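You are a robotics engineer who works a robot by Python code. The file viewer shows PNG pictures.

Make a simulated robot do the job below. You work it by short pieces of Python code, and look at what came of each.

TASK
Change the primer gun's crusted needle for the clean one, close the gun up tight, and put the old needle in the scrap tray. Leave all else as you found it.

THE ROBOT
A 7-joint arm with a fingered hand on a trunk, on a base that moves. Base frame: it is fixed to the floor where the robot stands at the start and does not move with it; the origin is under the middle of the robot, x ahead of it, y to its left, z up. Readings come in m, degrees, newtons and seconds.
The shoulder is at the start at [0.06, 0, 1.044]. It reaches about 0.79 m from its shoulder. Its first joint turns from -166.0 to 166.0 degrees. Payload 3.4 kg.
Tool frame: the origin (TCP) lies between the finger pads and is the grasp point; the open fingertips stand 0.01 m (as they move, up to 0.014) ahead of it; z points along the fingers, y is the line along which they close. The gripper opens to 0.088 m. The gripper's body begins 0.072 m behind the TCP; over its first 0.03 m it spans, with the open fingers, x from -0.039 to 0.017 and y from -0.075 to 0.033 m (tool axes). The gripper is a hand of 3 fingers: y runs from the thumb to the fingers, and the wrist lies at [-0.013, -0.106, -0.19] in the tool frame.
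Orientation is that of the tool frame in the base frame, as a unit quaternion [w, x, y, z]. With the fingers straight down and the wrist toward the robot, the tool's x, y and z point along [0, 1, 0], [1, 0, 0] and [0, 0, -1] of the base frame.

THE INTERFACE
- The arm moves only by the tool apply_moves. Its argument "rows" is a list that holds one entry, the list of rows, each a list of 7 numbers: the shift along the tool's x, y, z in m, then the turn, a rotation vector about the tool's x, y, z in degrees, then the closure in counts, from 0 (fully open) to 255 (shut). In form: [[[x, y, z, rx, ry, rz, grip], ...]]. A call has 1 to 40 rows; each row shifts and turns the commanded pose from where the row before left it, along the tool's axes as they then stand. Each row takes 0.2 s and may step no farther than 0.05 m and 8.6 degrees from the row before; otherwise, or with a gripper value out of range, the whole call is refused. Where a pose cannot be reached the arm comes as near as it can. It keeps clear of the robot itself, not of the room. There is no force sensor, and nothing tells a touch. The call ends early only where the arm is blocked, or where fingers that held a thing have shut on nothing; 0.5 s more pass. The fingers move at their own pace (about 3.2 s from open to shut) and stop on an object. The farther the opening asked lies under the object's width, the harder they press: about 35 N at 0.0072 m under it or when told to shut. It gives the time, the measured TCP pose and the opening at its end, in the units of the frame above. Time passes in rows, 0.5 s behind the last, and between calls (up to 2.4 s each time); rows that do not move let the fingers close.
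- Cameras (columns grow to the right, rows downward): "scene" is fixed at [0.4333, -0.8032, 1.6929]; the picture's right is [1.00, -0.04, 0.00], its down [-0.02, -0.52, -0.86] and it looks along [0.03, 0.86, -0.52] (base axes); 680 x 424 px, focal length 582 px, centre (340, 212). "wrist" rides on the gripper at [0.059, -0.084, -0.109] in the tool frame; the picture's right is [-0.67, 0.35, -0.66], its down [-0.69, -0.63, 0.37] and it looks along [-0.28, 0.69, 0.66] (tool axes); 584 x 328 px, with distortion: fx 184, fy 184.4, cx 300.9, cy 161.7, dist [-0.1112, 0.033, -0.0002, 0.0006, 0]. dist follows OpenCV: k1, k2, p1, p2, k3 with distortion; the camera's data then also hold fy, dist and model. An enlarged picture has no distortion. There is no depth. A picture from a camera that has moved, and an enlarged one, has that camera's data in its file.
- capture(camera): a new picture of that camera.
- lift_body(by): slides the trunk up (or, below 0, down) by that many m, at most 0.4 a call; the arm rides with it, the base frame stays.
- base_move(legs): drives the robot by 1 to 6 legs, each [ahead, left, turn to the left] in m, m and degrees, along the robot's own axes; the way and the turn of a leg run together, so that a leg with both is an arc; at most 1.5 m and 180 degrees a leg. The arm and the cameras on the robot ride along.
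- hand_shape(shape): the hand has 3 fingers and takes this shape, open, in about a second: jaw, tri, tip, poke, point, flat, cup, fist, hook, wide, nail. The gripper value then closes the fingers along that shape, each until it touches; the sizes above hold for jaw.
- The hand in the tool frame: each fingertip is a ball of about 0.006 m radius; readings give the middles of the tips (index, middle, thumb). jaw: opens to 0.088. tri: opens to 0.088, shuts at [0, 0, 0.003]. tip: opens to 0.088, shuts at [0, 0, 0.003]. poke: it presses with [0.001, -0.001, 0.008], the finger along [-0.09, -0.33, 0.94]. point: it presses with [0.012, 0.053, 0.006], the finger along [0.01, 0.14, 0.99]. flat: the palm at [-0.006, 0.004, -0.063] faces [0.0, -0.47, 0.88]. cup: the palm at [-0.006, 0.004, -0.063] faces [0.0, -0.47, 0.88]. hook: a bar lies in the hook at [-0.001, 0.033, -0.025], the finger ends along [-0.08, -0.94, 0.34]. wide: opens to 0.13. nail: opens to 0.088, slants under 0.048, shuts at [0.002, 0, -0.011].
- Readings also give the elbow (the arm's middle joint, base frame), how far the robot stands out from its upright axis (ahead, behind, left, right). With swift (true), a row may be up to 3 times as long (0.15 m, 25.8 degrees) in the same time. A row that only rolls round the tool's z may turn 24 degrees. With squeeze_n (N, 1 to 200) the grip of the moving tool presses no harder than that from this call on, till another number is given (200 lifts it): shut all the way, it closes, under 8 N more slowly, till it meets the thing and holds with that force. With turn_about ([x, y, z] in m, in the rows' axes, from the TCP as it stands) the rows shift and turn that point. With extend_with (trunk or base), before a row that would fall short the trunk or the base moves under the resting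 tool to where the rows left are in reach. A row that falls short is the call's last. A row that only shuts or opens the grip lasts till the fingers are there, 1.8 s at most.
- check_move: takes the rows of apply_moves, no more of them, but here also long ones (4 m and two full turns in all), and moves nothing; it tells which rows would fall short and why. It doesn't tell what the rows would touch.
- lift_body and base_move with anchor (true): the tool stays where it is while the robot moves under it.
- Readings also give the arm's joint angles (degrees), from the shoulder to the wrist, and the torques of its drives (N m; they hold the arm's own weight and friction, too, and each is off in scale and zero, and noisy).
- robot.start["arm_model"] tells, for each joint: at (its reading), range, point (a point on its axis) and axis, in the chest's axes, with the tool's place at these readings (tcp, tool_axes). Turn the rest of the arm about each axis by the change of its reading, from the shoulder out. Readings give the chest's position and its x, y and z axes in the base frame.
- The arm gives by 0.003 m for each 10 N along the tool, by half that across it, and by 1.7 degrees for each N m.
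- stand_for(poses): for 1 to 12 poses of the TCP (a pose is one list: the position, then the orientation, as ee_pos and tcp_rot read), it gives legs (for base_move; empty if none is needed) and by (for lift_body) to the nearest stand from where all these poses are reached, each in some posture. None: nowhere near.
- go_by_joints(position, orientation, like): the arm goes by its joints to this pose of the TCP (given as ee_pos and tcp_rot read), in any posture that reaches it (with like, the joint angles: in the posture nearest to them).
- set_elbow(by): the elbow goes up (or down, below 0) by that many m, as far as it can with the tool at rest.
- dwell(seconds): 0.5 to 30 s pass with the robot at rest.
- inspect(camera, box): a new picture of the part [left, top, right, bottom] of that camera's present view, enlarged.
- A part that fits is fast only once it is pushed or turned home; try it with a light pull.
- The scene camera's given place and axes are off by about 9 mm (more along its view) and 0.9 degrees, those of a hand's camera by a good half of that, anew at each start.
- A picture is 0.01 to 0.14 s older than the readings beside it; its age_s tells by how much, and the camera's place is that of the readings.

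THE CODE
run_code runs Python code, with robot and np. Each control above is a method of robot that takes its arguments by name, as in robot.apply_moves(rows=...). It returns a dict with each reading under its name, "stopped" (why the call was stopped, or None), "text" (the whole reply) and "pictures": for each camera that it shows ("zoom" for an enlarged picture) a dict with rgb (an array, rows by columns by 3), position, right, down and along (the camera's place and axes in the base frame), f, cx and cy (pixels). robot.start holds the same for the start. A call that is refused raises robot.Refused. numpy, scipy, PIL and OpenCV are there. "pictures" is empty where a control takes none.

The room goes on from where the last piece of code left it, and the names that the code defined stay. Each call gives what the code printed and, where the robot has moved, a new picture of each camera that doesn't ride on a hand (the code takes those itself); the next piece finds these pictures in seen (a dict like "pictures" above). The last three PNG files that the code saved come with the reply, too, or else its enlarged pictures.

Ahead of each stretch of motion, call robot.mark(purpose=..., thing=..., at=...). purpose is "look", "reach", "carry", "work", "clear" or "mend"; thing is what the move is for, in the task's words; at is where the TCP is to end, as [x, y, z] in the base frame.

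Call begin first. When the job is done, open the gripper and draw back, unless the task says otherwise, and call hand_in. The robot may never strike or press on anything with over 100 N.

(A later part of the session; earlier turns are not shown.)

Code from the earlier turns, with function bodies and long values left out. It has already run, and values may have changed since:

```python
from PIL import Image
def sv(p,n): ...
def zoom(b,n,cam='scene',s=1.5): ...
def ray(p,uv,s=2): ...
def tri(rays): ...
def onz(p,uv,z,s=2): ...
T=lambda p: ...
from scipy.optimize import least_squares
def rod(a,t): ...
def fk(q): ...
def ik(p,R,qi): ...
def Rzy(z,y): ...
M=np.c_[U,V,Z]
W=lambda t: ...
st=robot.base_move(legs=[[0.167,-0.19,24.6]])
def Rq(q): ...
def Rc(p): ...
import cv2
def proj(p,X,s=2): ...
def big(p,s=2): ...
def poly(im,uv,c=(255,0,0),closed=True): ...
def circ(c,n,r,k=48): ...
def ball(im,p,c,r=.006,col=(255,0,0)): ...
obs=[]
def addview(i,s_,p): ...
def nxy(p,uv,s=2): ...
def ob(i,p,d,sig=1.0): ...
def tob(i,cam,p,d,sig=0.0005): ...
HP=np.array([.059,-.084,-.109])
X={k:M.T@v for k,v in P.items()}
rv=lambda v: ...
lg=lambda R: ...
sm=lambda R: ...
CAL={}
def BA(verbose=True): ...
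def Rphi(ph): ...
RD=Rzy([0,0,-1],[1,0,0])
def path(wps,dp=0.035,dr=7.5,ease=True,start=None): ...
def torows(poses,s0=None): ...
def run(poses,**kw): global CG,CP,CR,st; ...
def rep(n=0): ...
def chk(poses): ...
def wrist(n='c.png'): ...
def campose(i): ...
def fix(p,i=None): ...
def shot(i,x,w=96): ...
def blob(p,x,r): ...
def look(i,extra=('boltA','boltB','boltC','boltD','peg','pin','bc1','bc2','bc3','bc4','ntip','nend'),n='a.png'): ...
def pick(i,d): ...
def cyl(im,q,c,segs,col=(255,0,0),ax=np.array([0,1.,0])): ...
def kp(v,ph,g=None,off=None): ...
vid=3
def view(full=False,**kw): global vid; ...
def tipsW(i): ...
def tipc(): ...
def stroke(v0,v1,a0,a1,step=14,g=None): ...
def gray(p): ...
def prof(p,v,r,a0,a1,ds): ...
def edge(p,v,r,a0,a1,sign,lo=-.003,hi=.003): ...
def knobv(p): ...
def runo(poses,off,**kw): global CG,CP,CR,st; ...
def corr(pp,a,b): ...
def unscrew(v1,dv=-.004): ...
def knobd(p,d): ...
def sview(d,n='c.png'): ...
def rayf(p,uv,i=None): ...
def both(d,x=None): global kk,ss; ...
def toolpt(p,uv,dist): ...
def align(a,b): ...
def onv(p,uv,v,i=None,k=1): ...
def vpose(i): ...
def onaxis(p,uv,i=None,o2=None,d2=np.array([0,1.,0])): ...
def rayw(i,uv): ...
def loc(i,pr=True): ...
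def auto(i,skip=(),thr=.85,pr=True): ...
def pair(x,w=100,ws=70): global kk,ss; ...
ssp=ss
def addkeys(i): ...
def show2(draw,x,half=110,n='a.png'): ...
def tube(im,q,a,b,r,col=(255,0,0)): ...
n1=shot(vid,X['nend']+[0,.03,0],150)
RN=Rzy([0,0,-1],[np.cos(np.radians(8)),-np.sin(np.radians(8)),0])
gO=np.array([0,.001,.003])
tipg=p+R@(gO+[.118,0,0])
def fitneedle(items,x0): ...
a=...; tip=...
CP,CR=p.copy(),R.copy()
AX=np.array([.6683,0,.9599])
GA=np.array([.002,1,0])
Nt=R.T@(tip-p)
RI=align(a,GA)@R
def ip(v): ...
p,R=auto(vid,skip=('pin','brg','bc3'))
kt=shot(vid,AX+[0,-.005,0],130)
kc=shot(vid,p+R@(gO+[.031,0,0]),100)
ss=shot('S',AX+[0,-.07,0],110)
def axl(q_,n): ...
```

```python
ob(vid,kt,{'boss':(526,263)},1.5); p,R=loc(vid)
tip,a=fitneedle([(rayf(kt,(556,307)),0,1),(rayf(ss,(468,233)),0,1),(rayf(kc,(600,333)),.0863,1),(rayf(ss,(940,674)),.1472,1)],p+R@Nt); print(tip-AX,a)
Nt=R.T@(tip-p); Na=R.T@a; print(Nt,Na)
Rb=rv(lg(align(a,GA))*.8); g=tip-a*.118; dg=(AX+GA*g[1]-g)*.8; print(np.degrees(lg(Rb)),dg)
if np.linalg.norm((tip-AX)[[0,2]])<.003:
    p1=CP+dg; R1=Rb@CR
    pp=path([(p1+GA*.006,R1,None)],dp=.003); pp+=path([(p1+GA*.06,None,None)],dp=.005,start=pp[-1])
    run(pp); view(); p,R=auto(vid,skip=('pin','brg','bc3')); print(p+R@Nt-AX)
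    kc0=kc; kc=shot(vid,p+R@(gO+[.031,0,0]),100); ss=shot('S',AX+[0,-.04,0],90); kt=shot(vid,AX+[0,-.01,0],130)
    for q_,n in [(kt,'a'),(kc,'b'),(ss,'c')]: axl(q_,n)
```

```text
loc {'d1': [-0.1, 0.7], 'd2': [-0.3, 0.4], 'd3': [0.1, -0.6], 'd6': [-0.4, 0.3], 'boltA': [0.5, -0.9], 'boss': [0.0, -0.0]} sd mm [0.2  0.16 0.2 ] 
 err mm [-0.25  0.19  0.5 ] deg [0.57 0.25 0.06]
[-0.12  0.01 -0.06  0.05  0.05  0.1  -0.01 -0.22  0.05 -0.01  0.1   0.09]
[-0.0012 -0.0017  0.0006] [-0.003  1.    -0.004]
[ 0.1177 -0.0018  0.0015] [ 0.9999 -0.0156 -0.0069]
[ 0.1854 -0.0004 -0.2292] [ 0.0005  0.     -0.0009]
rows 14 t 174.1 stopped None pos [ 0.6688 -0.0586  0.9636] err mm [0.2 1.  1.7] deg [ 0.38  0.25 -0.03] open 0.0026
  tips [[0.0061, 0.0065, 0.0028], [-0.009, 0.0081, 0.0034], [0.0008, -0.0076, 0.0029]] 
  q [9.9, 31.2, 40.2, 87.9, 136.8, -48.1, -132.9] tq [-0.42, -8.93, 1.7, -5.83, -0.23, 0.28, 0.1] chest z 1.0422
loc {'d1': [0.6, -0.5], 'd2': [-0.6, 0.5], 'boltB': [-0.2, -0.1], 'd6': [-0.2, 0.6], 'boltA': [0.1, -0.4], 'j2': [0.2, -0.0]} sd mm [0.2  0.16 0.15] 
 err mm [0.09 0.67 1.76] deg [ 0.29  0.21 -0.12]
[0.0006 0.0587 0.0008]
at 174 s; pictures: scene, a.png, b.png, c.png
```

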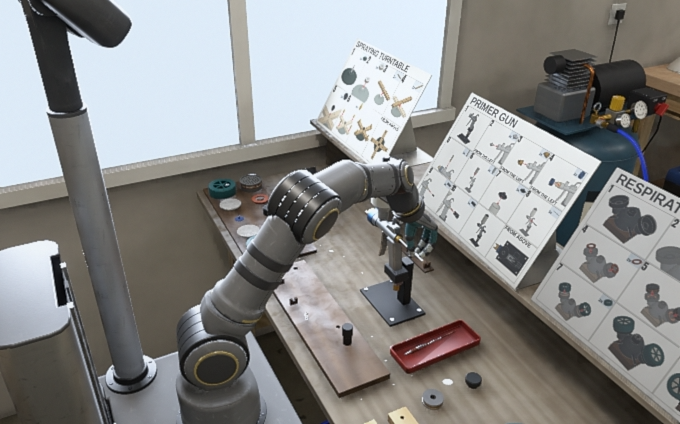

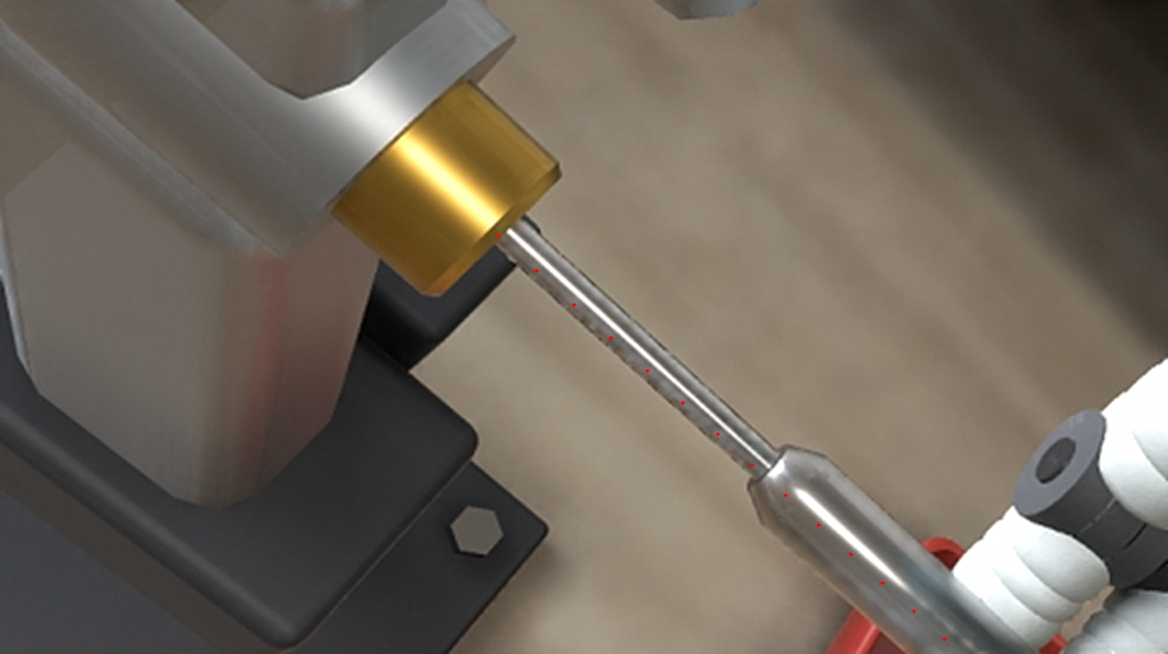

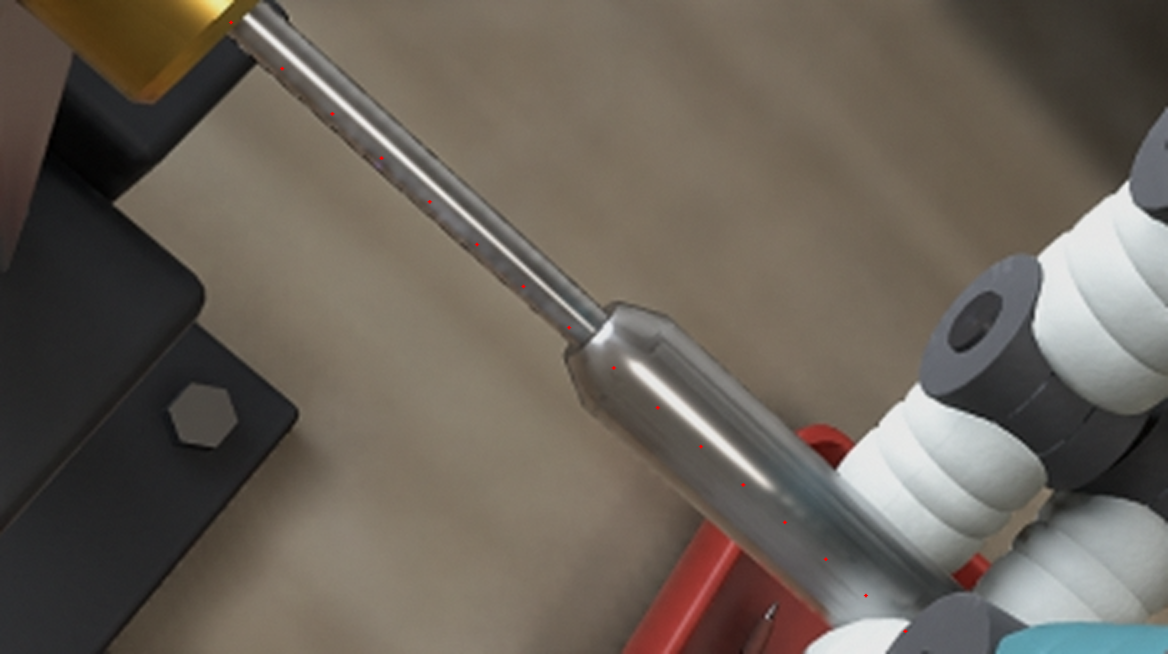

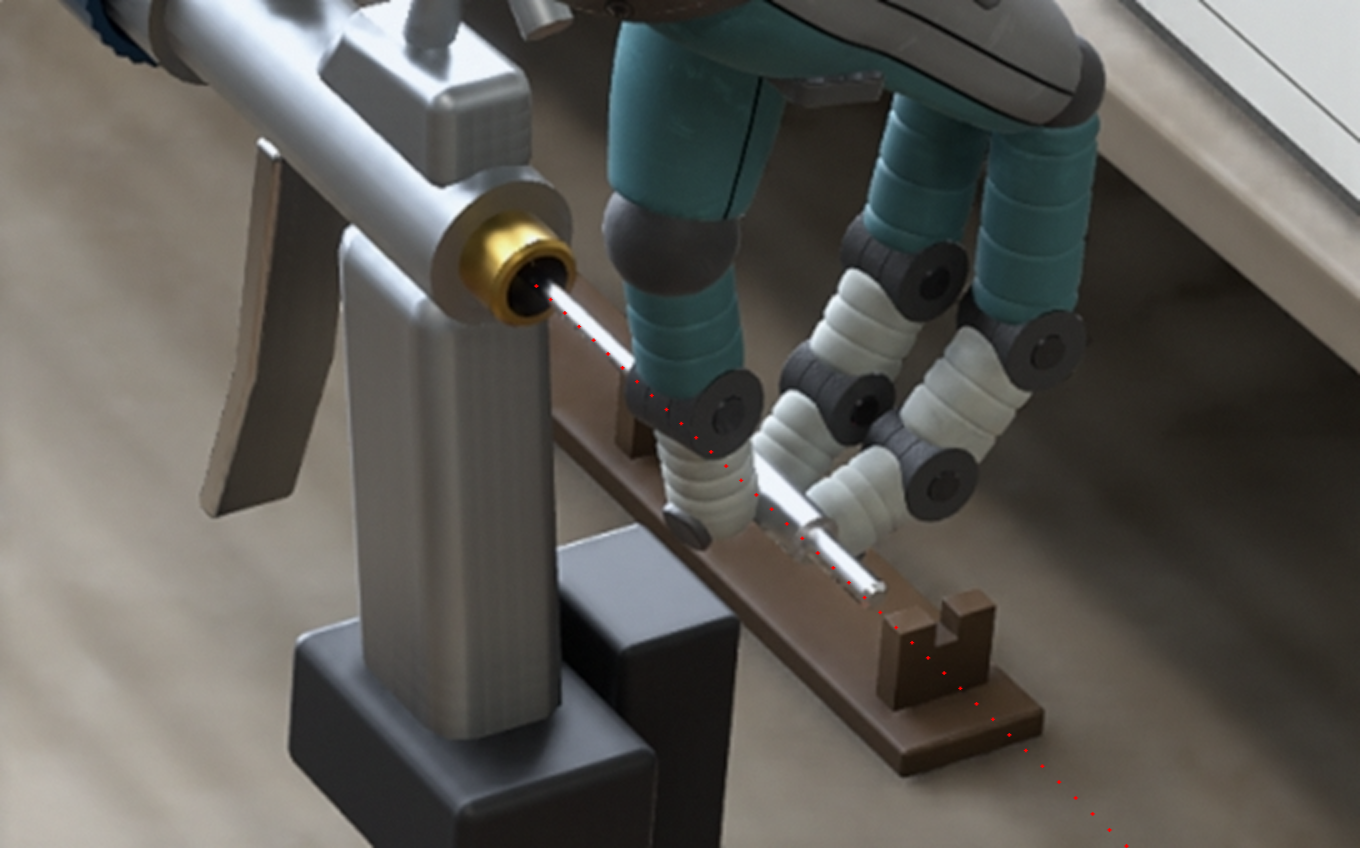

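```python
p1=CP+[-.0007,0,-.0009]
pp=path([(p1+GA*.005,None,None)],dp=.003); pp+=path([(p1+GA*.038,None,None)],dp=.005,start=pp[-1])
def insp():
    global p,R,kc,ss
    view(); p,R=auto(vid,skip=('pin','brg','bc3')); print(p+R@Nt-AX,p)
    kc=shot(vid,p+R@(gO+[.015,0,0]),100); ss=shot('S',AX+[0,-.02,0],80)
    for q_,n in [(kc,'b'),(ss,'c')]: axl(q_,n)
run(pp); insp()
```

```text
rows 9 t 176.4 stopped None pos [ 0.6685 -0.0202  0.9601] err mm [ 0.5  1.4 -0.9] deg [ 0.38  0.25 -0.03] open 0.0026
  tips [[0.0061, 0.0065, 0.0028], [-0.009, 0.0081, 0.0034], [0.0008, -0.0076, 0.0029]] 
  q [3.5, 34.8, 39.6, 83.2, 133.9, -51.3, -128.2] tq [-0.48, -9.32, 2.17, -5.91, -0.18, 0.23, 0.09] chest z 1.0422
loc {'d1': [0.7, 0.1], 'd2': [-0.5, 0.4], 'boltB': [-0.0, -0.2], 'd6': [-0.1, 0.6], 'd9': [0.1, -0.2], 'boltA': [-0.1, -0.5], 'j1': [-0.1, -0.4], 'j2': [0.2, 0.5]} sd mm [0.17 0.12 0.12] 
 err mm [0.55 1.43 0.44] deg [ 0.29  0.18 -0.13]
[ 0.0004  0.0975 -0.0014] [ 0.6685 -0.0202  0.9615]
at 176 s; pictures: scene, w.png, b.png, c.png
```

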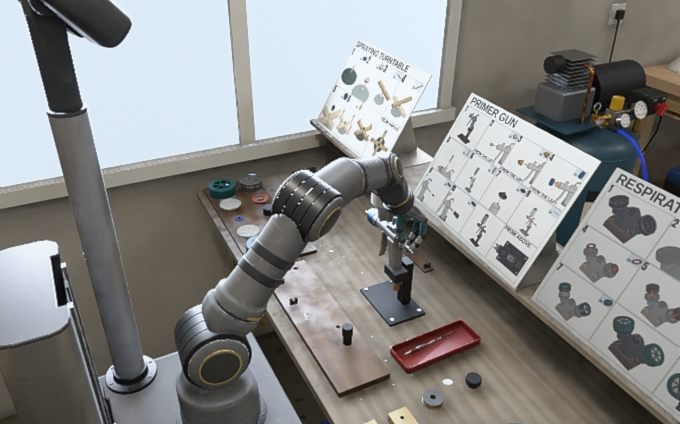

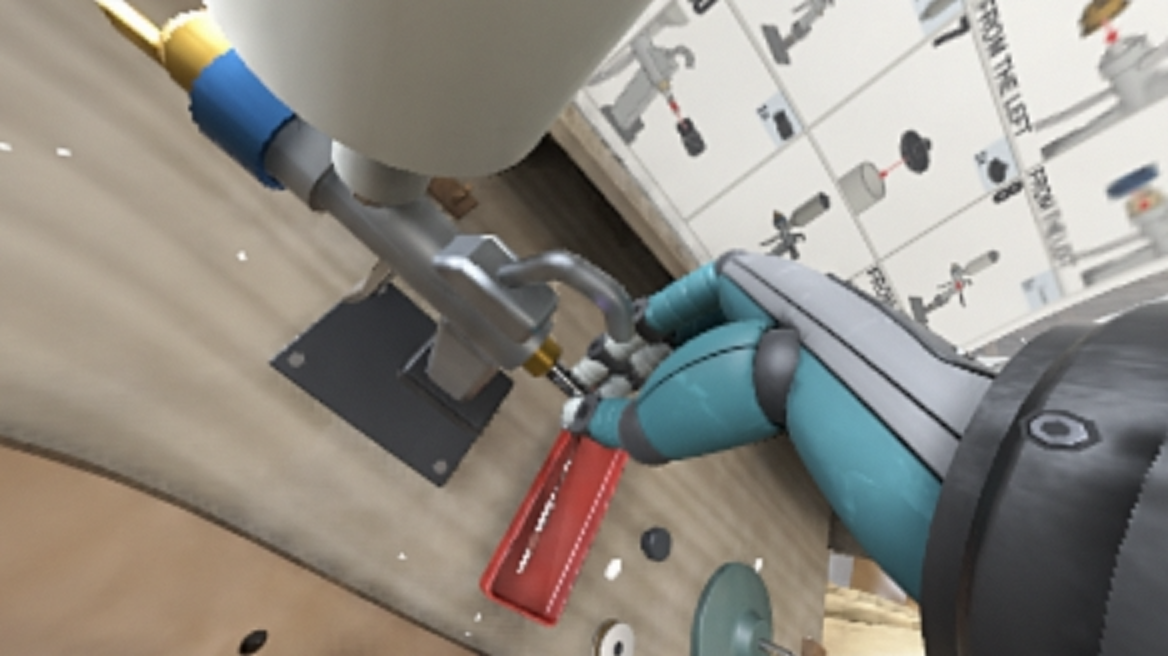

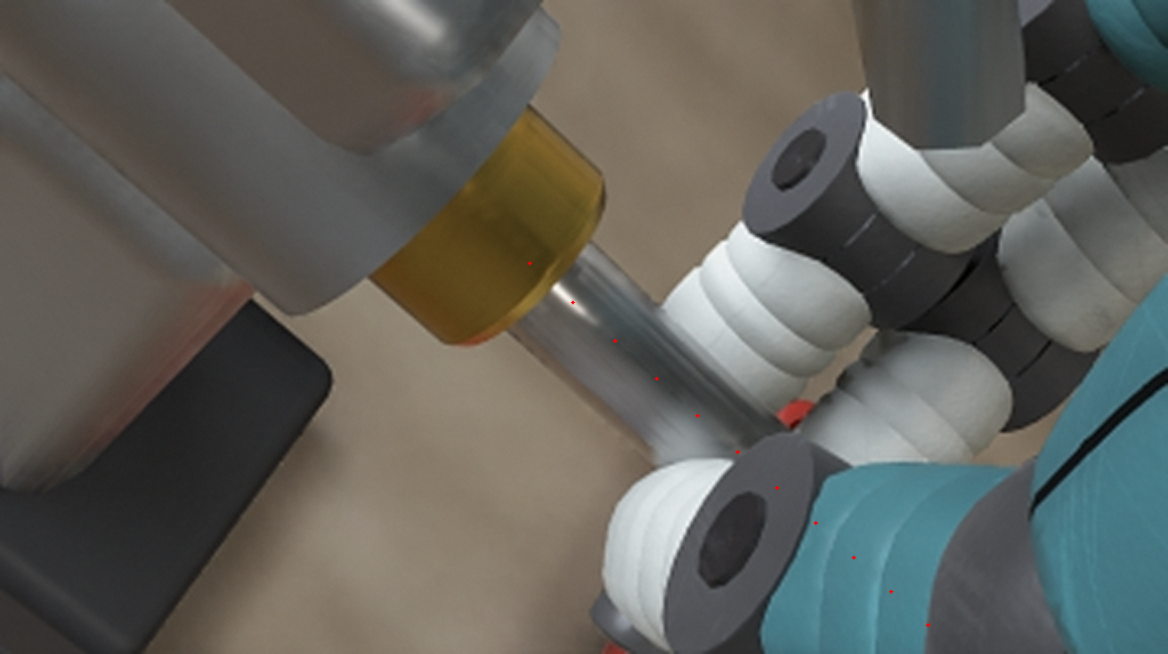

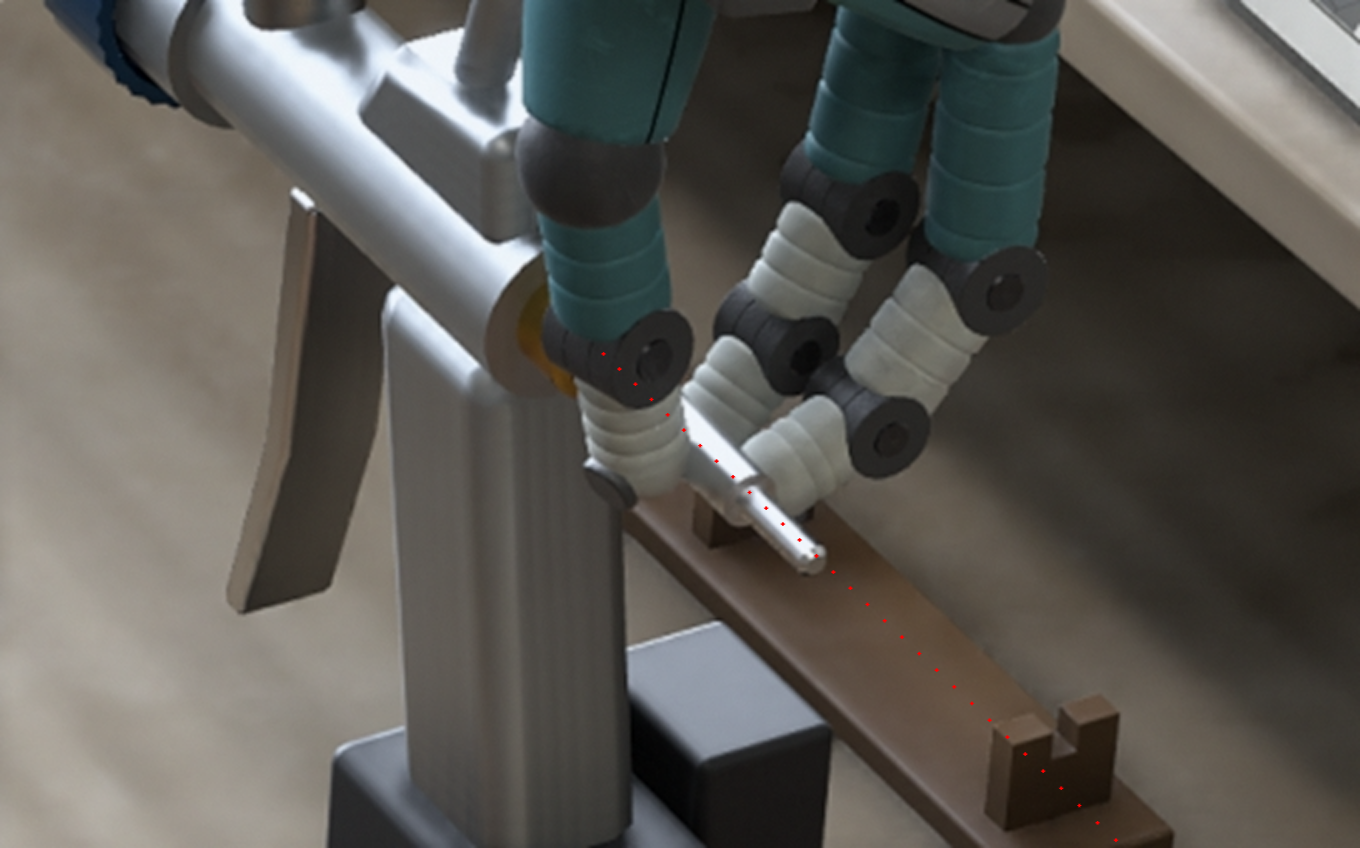

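```python
CP,CR=p.copy(),R.copy()
p1=CP+[0,.009,.001]
pp=path([(p1,None,None)],dp=.003); pp+=[(p1,CR,255),(p1,CR,207)]
pg=AX+[0,-.0225,0]-RN@np.array([.0025,0,.003])
pp+=path([(pg,RN,207)],dp=.005,dr=4,start=pp[-1])
run(pp); insp()
```

```text
rows 9 t 179.8 stopped None pos [ 0.6681 -0.0254  0.9633] err mm [ 0.1 -0.4  0.4] deg [-0.2  -0.11  0.23] open 0.0158
  tips [[0.0059, 0.0142, 0.0027], [-0.01, 0.0132, 0.004], [0.0006, -0.0146, 0.0029]] 
  q [-0.7, 28.0, 33.7, 92.9, 123.8, -44.2, -109.0] tq [-0.3, -8.74, 1.38, -5.74, -0.16, 0.15, 0.02] chest z 1.0422
loc {'d1': [0.2, -0.0], 'boltB': [-0.0, 0.6], 'd6': [0.1, 0.0], 'boltA': [-0.2, -0.6], 'j1': [-0.2, 0.0], 'j2': [0.1, 0.0]} sd mm [0.18 0.14 0.16] 
 err mm [ 0.58 -0.31  0.75] deg [-0.13 -0.11  0.18]
[0.0145 0.0916 0.002 ] [ 0.6685 -0.0253  0.9637]
at 180 s; pictures: scene, w.png, b.png, c.png
```

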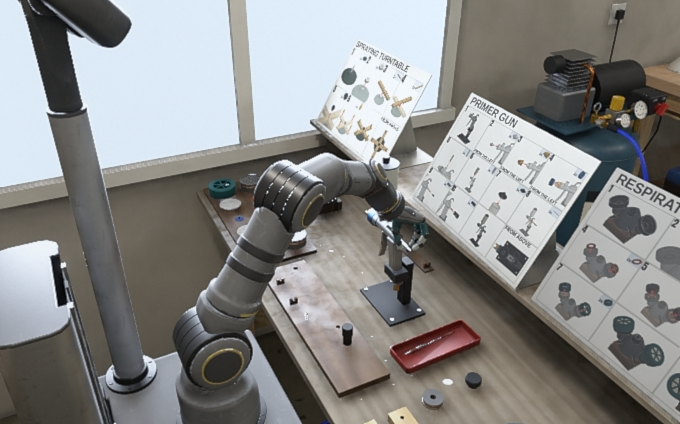

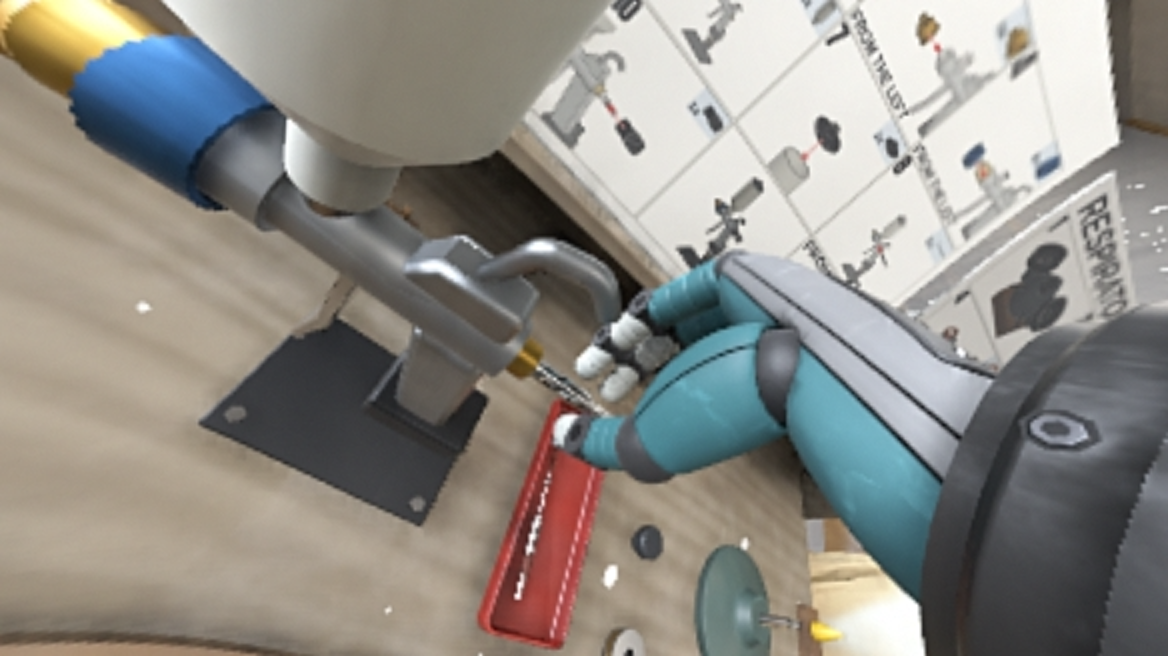

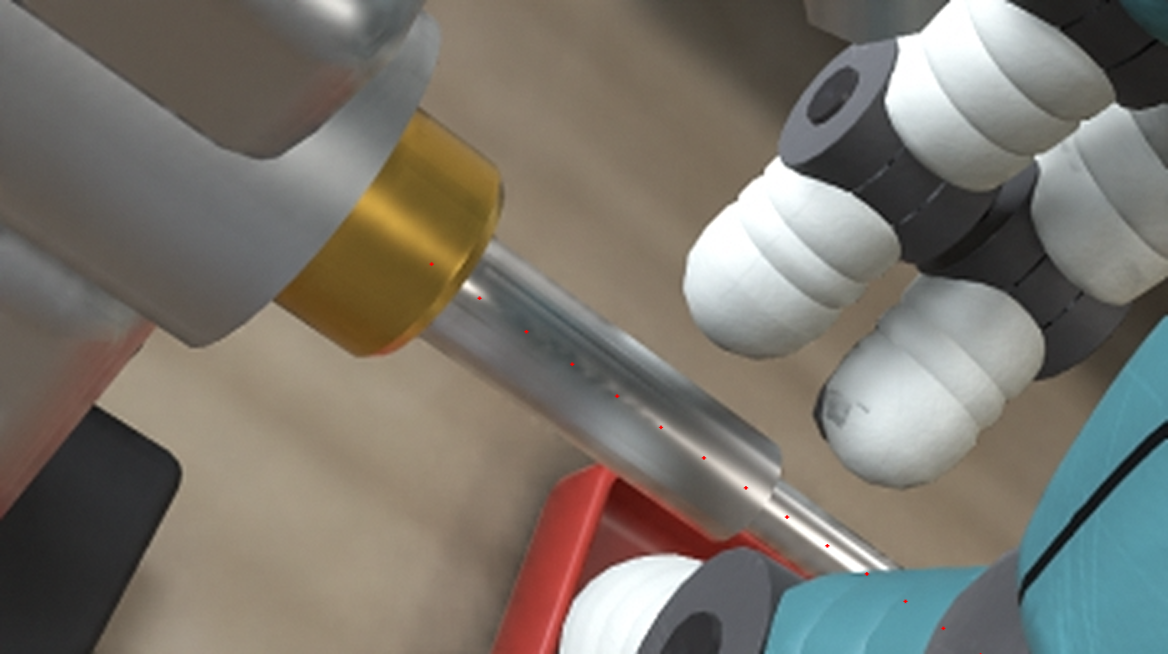

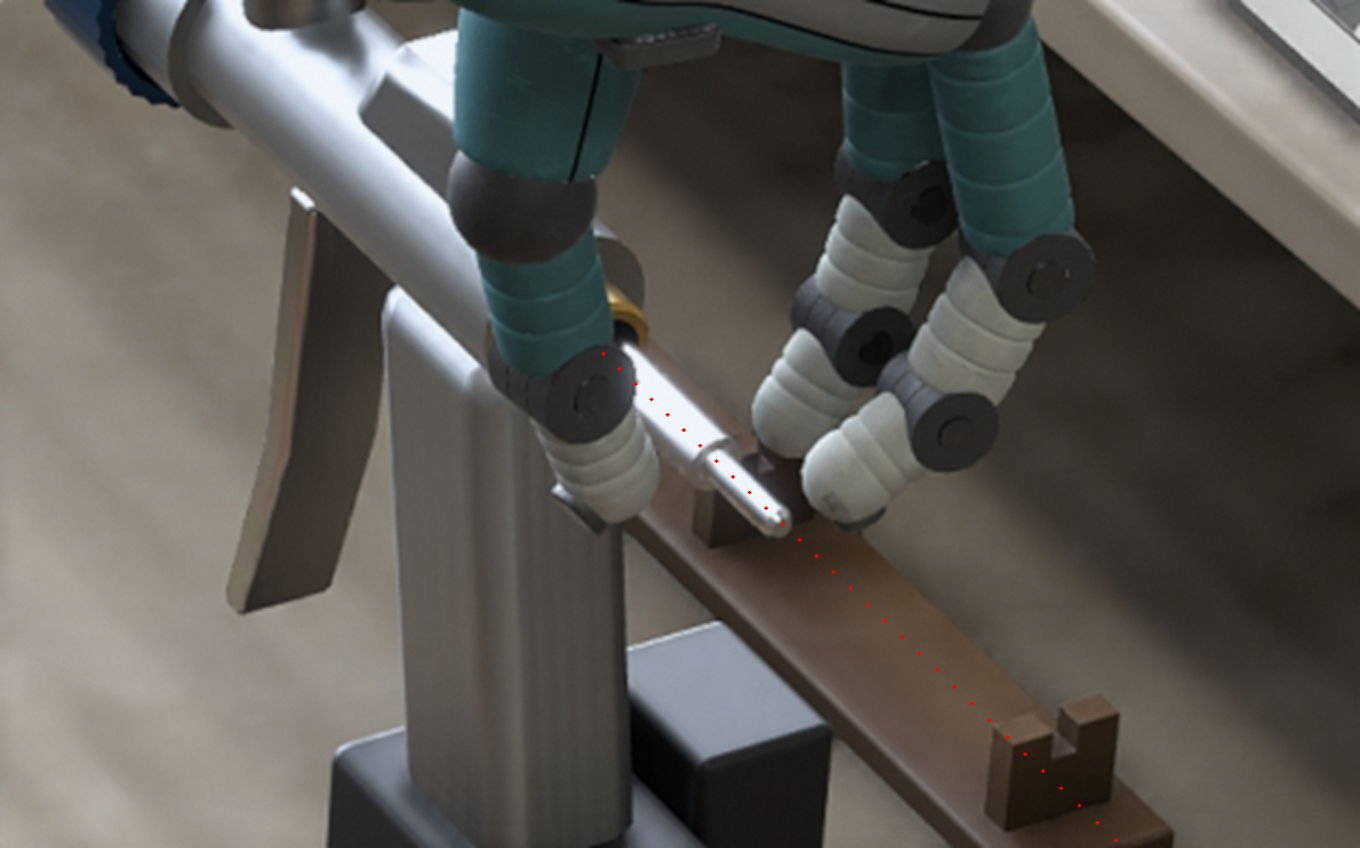

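```python
print(onaxis(ss,(781,524)),onaxis(ssp,(682,421)))
p1=CP+[-.0005,-.0003,-.0009]
pp=[(p1,CR,213),(p1,CR,255),(p1,CR,255),(p1,CR,255)]; pp+=path([(p1+GA*.0172,None,None)],dp=.0025,start=pp[-1])
run(pp,squeeze_n=12); insp()
sn=shot('S',np.array([.6679,-.03,.9603]),70)
def cmp2(a_,b_,box,n='a.png',k=5):
    x0,y0,x1,y1=box; Image.fromarray(cv2.resize(np.hstack([a_['rgb'][y0:y1,x0:x1],b_['rgb'][y0:y1,x0:x1]]),None,fx=k,fy=k,interpolation=cv2.INTER_CUBIC)).save(n)
print(sn['cx'],sn['cy'],ssp['cx'],ssp['cy']); cmp2(ssp,sn,(240,110,380,240))
```

```text
(array([ 0.6682, -0.0418,  0.9598]), np.float64(0.00022584061430810538)) (array([ 0.6682, -0.0263,  0.9598]), np.float64(0.00038096524847823043))
rows 11 t 182.9 stopped None pos [ 0.6674 -0.0097  0.9622] err mm [-0.1 -1.6  0.2] deg [-0.1  -0.06  0.23] open 0.0015
  tips [[0.005, 0.0065, 0.0029], [-0.0096, 0.0064, 0.0038], [-0.0001, -0.0073, 0.0024]] 
  q [-3.1, 29.6, 33.8, 91.0, 122.8, -46.2, -107.4] tq [-1.87, -9.87, 2.67, -6.33, -0.06, 0.46, 0.12] chest z 1.0422
loc {'d1': [-0.1, 0.0], 'boltB': [-0.2, 0.1], 'd6': [0.4, 0.4], 'boltA': [-0.2, -0.3], 'j1': [-0.1, -0.2], 'j2': [0.2, 0.3]} sd mm [0.18 0.15 0.17] 
 err mm [-0.04 -1.71  0.23] deg [-0.2   0.03  0.1 ]
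[0.0136 0.1071 0.0004] [ 0.6674 -0.0098  0.9622]
-310.9 -132.9 -310.9 -132.9
at 183 s; pictures: scene, b.png, c.png, a.png
```

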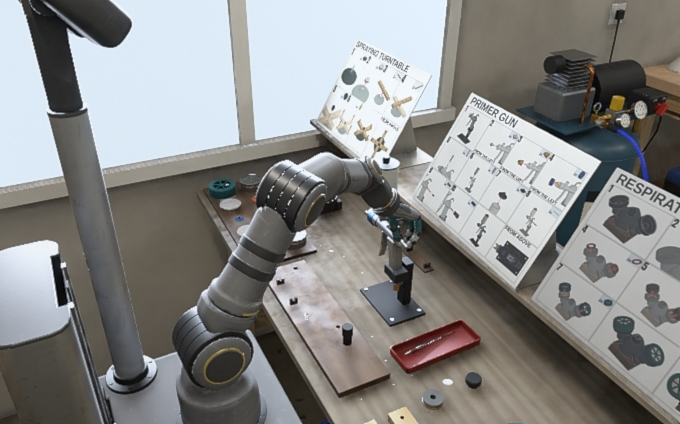

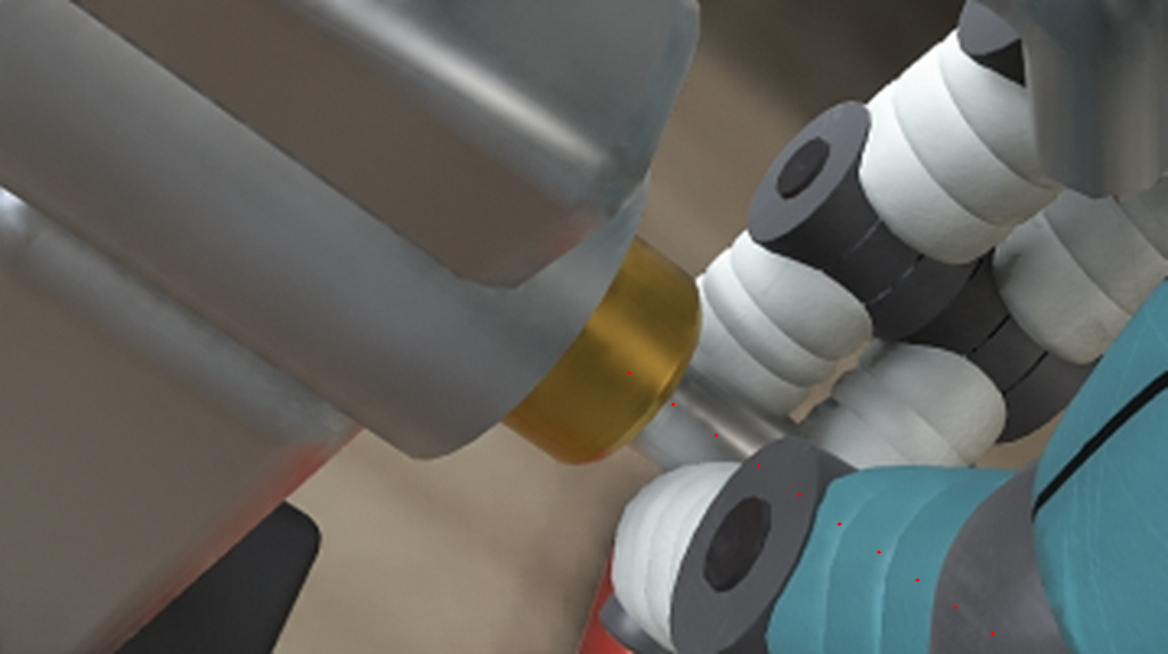

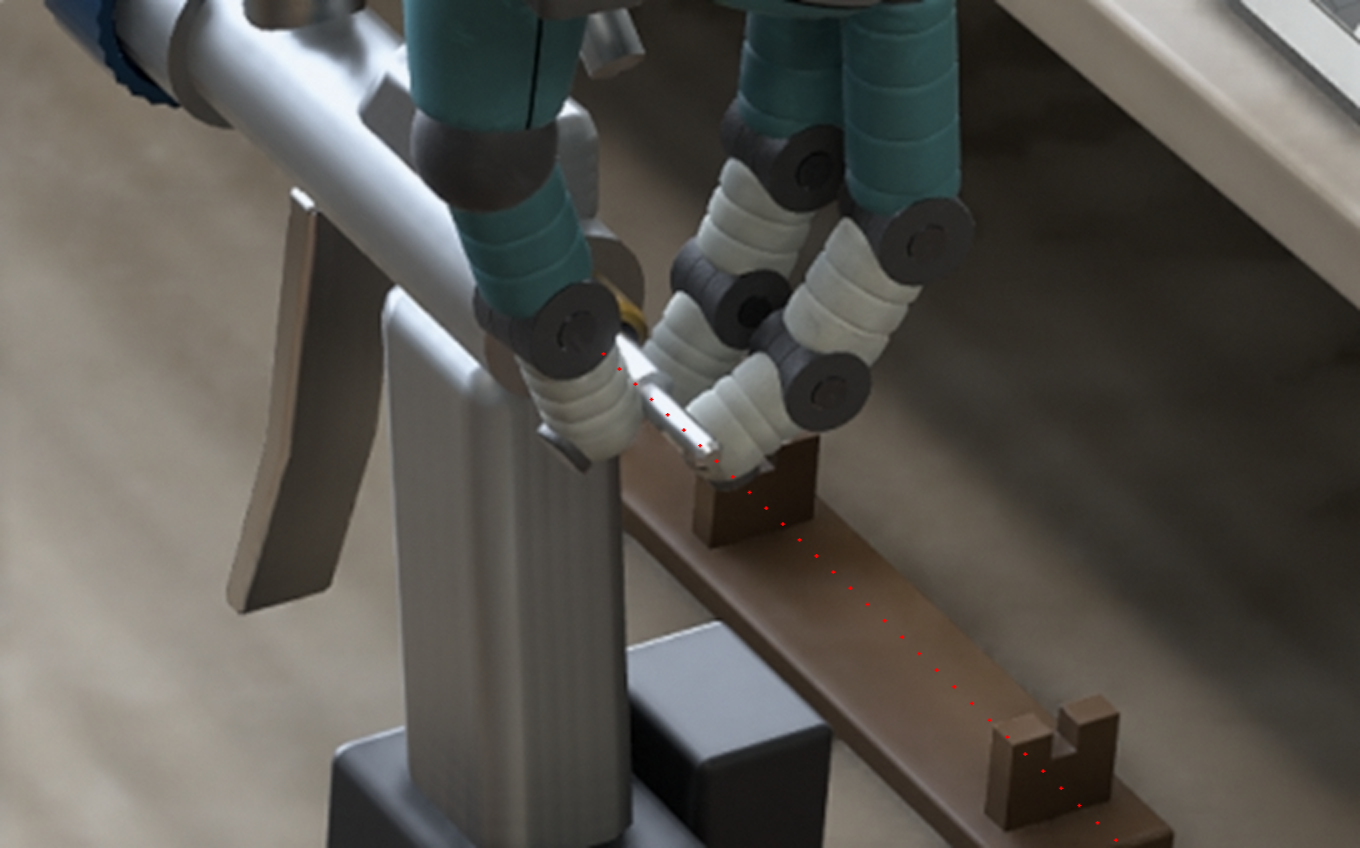

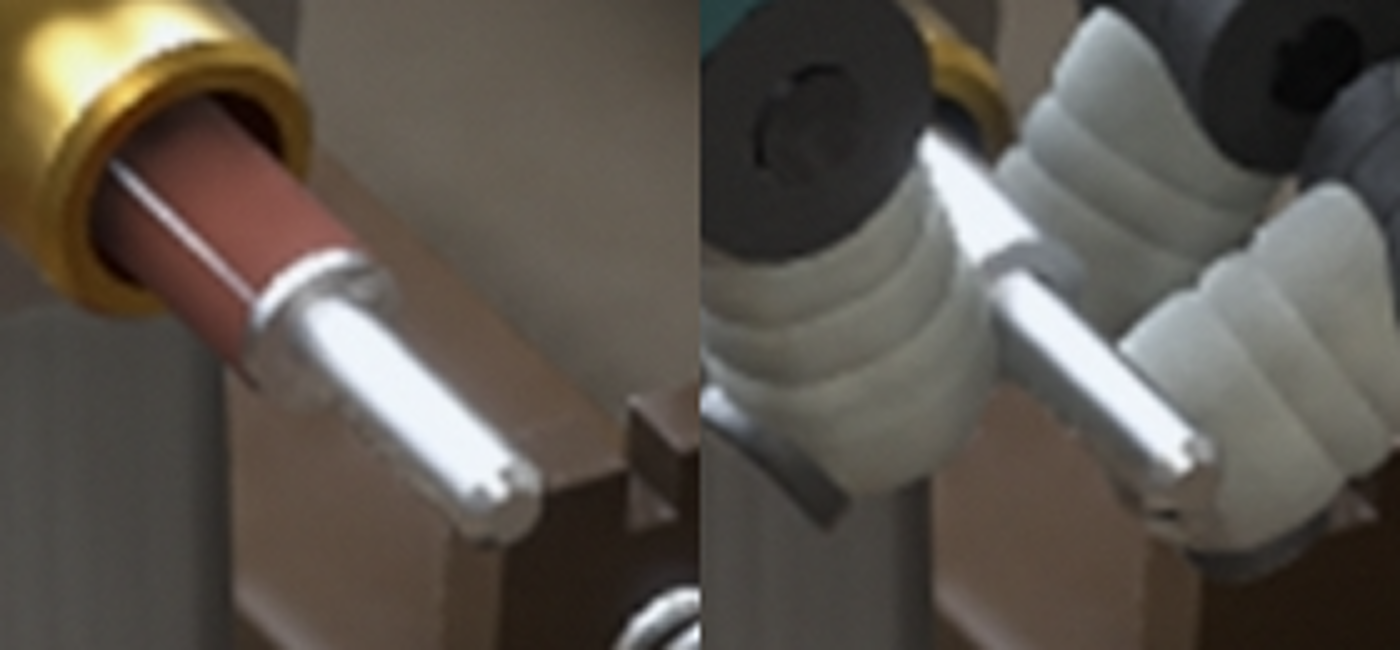

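```python
robot.mark(purpose='clear',thing="clean needle",at=W(CP+[0,-.035,.015]).tolist())
pp=[(CP,CR,200)]; pp+=path([(CP+[0,-.015,.001],None,None),(CP+[-.003,-.04,.02],None,None)],dp=.012,start=pp[-1])
run(pp); sn=shot('S',np.array([.6679,-.03,.9603]),70); cmp2(ssp,sn,(240,110,380,240))
sp=shot('S',X['pin'],70); Image.fromarray(big(sp)).save('c.png')
view(); p,R=auto(vid,skip=('pin','brg','bc3')); kt=shot(vid,AX+[0,-.012,0],110); axl(kt,'b')
```

```text
rows 5 t 185.6 stopped None pos [ 0.6632 -0.0492  0.983 ] err mm [-1.3 -1.1  1. ] deg [-0.1  -0.06  0.23] open 0.0177
  tips [[0.0047, 0.0161, 0.0049], [-0.0092, 0.0153, 0.0043], [0.0006, -0.0158, 0.0035]] 
  q [4.6, 23.5, 35.8, 95.7, 127.9, -43.5, -114.0] tq [0.34, -8.5, 1.36, -6.24, -0.15, 0.12, 0.0] chest z 1.0422
loc {'d1': [0.6, -0.0], 'd2': [-0.5, 0.4], 'boltB': [0.5, 0.2], 'd6': [0.3, 0.1], 'boltA': [-0.5, -0.6], 'j1': [-0.1, -0.3], 'j2': [-0.6, 0.4]} sd mm [0.21 0.14 0.15] 
 err mm [-1.21 -0.78  0.53] deg [-0.16  0.02  0.15]
at 186 s; pictures: scene, c.png, w.png, b.png
```

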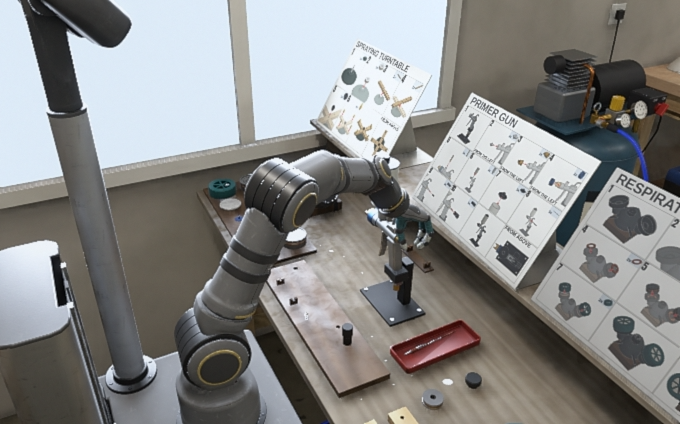

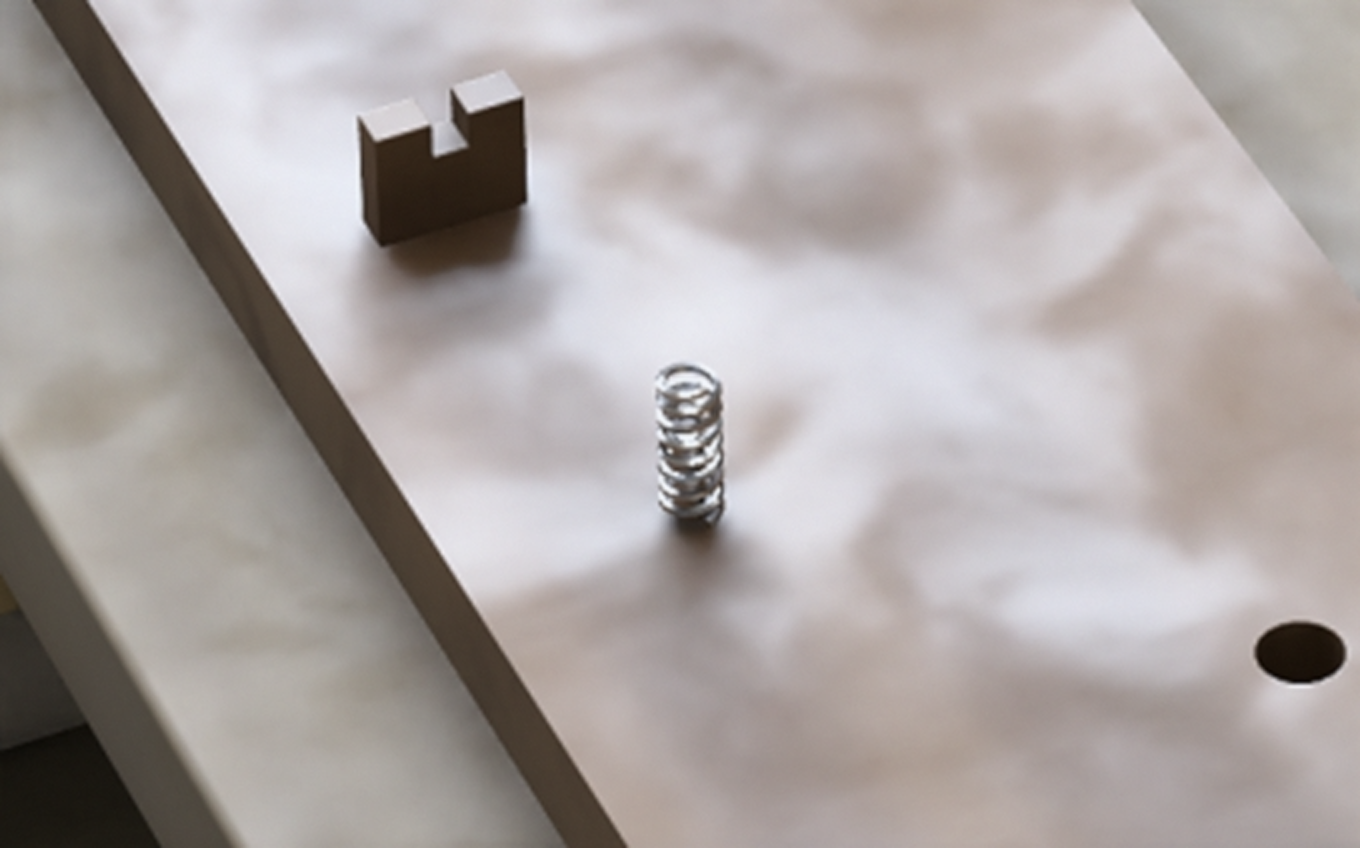

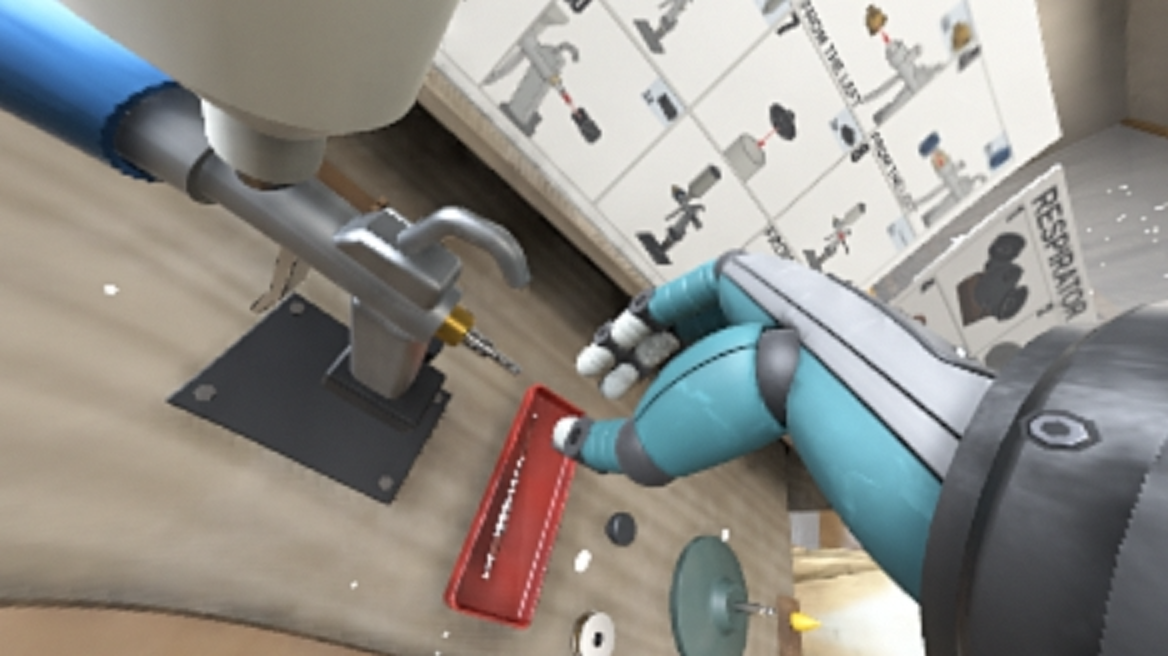

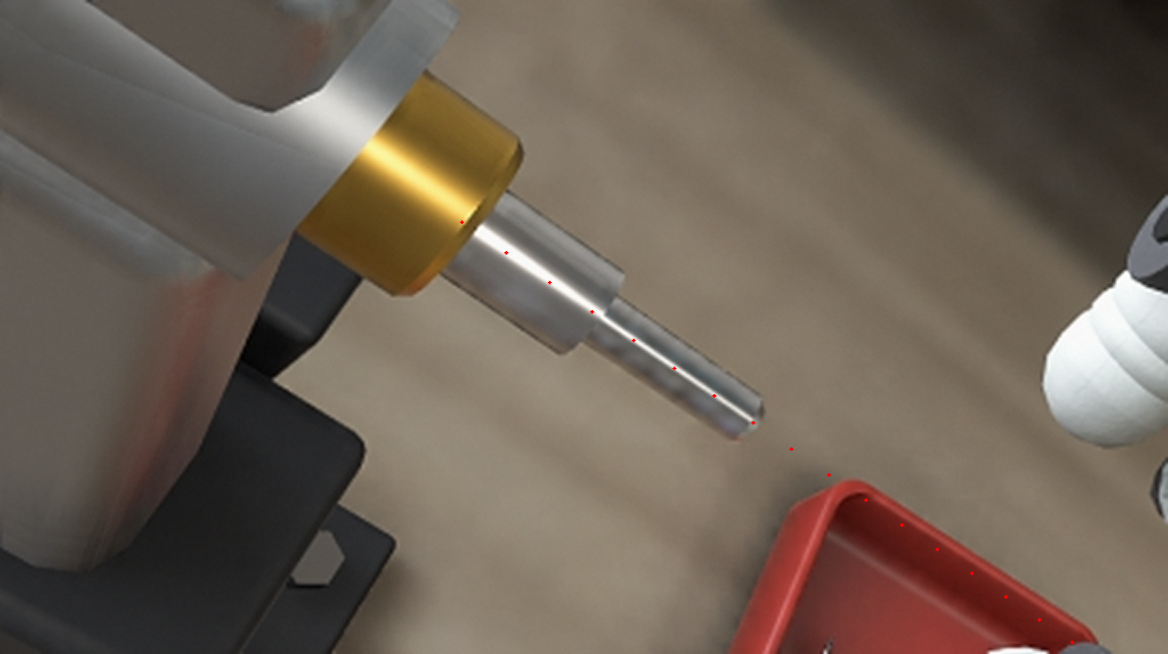

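View /workdir/runs/start0/a.png

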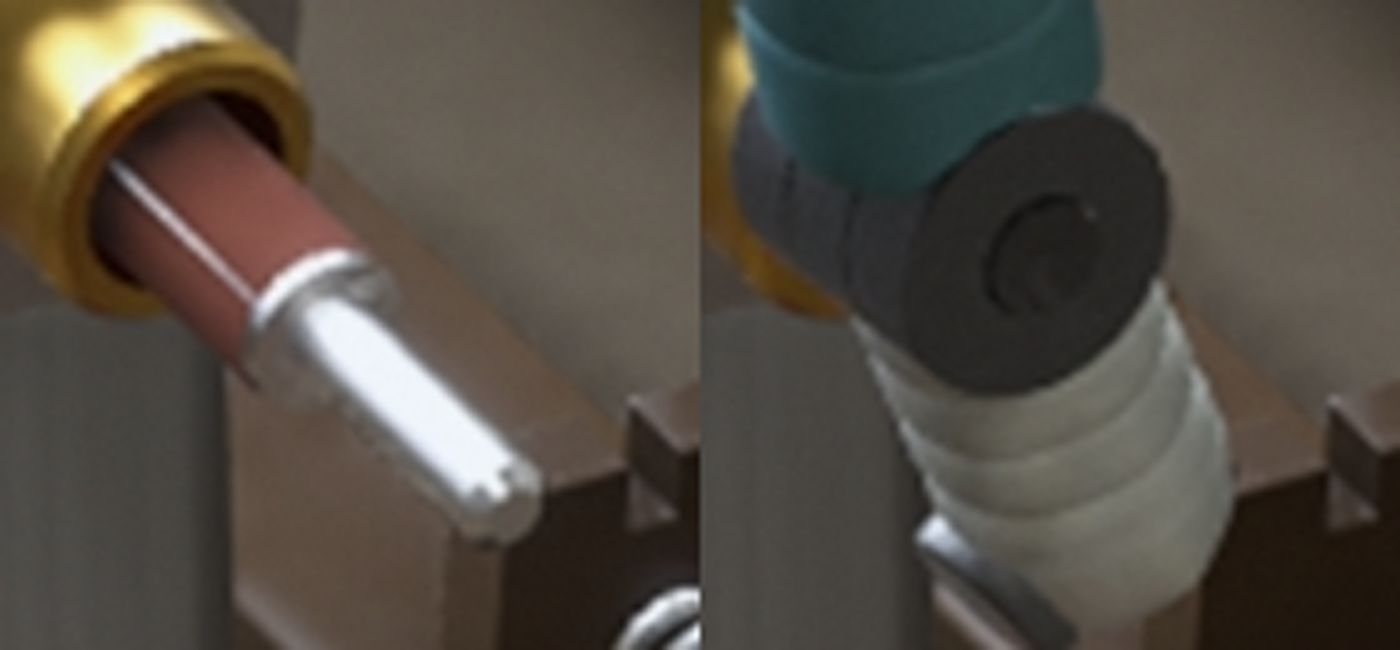

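```python
CP,CR=p.copy(),R.copy()
Bp=M.T@np.array(st['chest position']); BR=M.T@np.array(st['chest axes']).T
def fkw(q):
    a,b,J=fk(q); return Bp+BR@a,BR@b,[Bp+BR@j for j in J]
qn=np.array(st['joint angles']); print(fkw(qn)[0]-CP)
hov=X['pin']+[0,0,.08]; qt,e_=ik(BR.T@(hov-Bp),BR.T@RD,np.array([-103,25,-50,129.7,127.8,-18,-68])); print(qt,e_)
for t in np.linspace(0,1,11):
    a_,b_,J=fkw(qn+(qt-qn)*t); print(a_,'cam',a_+b_@HP,'wrist',J[5],'elbow',J[3])
chk([(hov,RD,200),(X['pin'],RD,200),(hov,RD,200),kp(-.06,0),(X['peg']+[0,0,.08],RD,200),(X['peg']+[0,0,.02],RD,200),(X['peg']+[0,0,.08],RD,200),kp(-.09,-30),kp(-.03,-30),kp(-.03,40),kp(-.03,120)])
```

```text
[ 0.0011 -0.0019 -0.0004]
[-100.3091   19.4601  -45.8237  129.6556  131.8473  -23.5628  -78.317 ] 0.00015182484836476977
[ 0.6643 -0.0507  0.9822] cam [0.5893 0.0197 1.091 ] wrist [ 0.5579 -0.048   1.172 ] elbow [ 0.3117 -0.2135  1.2702]
[ 0.6414 -0.0259  0.9552] cam [0.5669 0.0443 1.0644] wrist [ 0.5394 -0.0225  1.1475] elbow [ 0.3088 -0.194   1.2701]
[ 0.6175 -0.0062  0.9322] cam [0.5429 0.0642 1.0413] wrist [ 0.5186 -0.0018  1.1261] elbow [ 0.3026 -0.1755  1.2703]
[0.5937 0.009  0.9132] cam [0.5185 0.0795 1.0218] wrist [0.4964 0.0144 1.1078] elbow [ 0.2935 -0.1586  1.2707]
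[0.5705 0.0204 0.898 ] cam [0.4943 0.0909 1.0059] wrist [0.4736 0.0265 1.0928] elbow [ 0.2819 -0.1438  1.2714]
[0.5484 0.0289 0.8864] cam [0.4709 0.099  0.9936] wrist [0.4507 0.0348 1.0809] elbow [ 0.268  -0.1313  1.2723]
[0.5275 0.0351 0.878 ] cam [0.4484 0.1042 0.9848] wrist [0.4284 0.0398 1.0718] elbow [ 0.2526 -0.1216  1.2735]
[0.5077 0.0396 0.8725] cam [0.4271 0.1072 0.979 ] wrist [0.4067 0.0419 1.0653] elbow [ 0.236  -0.1148  1.2749]
[0.489  0.043  0.8693] cam [0.4068 0.1084 0.976 ] wrist [0.3859 0.0416 1.061 ] elbow [ 0.2188 -0.111   1.2765]
[0.4709 0.0455 0.8678] cam [0.3876 0.1081 0.9754] wrist [0.3661 0.0391 1.0585] elbow [ 0.2017 -0.1102  1.2782]
[0.4533 0.0475 0.8677] cam [0.3693 0.1065 0.9767] wrist [0.3473 0.0348 1.0574] elbow [ 0.185  -0.1124  1.2801]
every row is in reach
fingertips at the last pose, as now bent (base frame): [[0.617, 0.254, 0.944], [0.607, 0.249, 0.952], [0.628, 0.258, 0.974]]
at 186 s; pictures: scene
```

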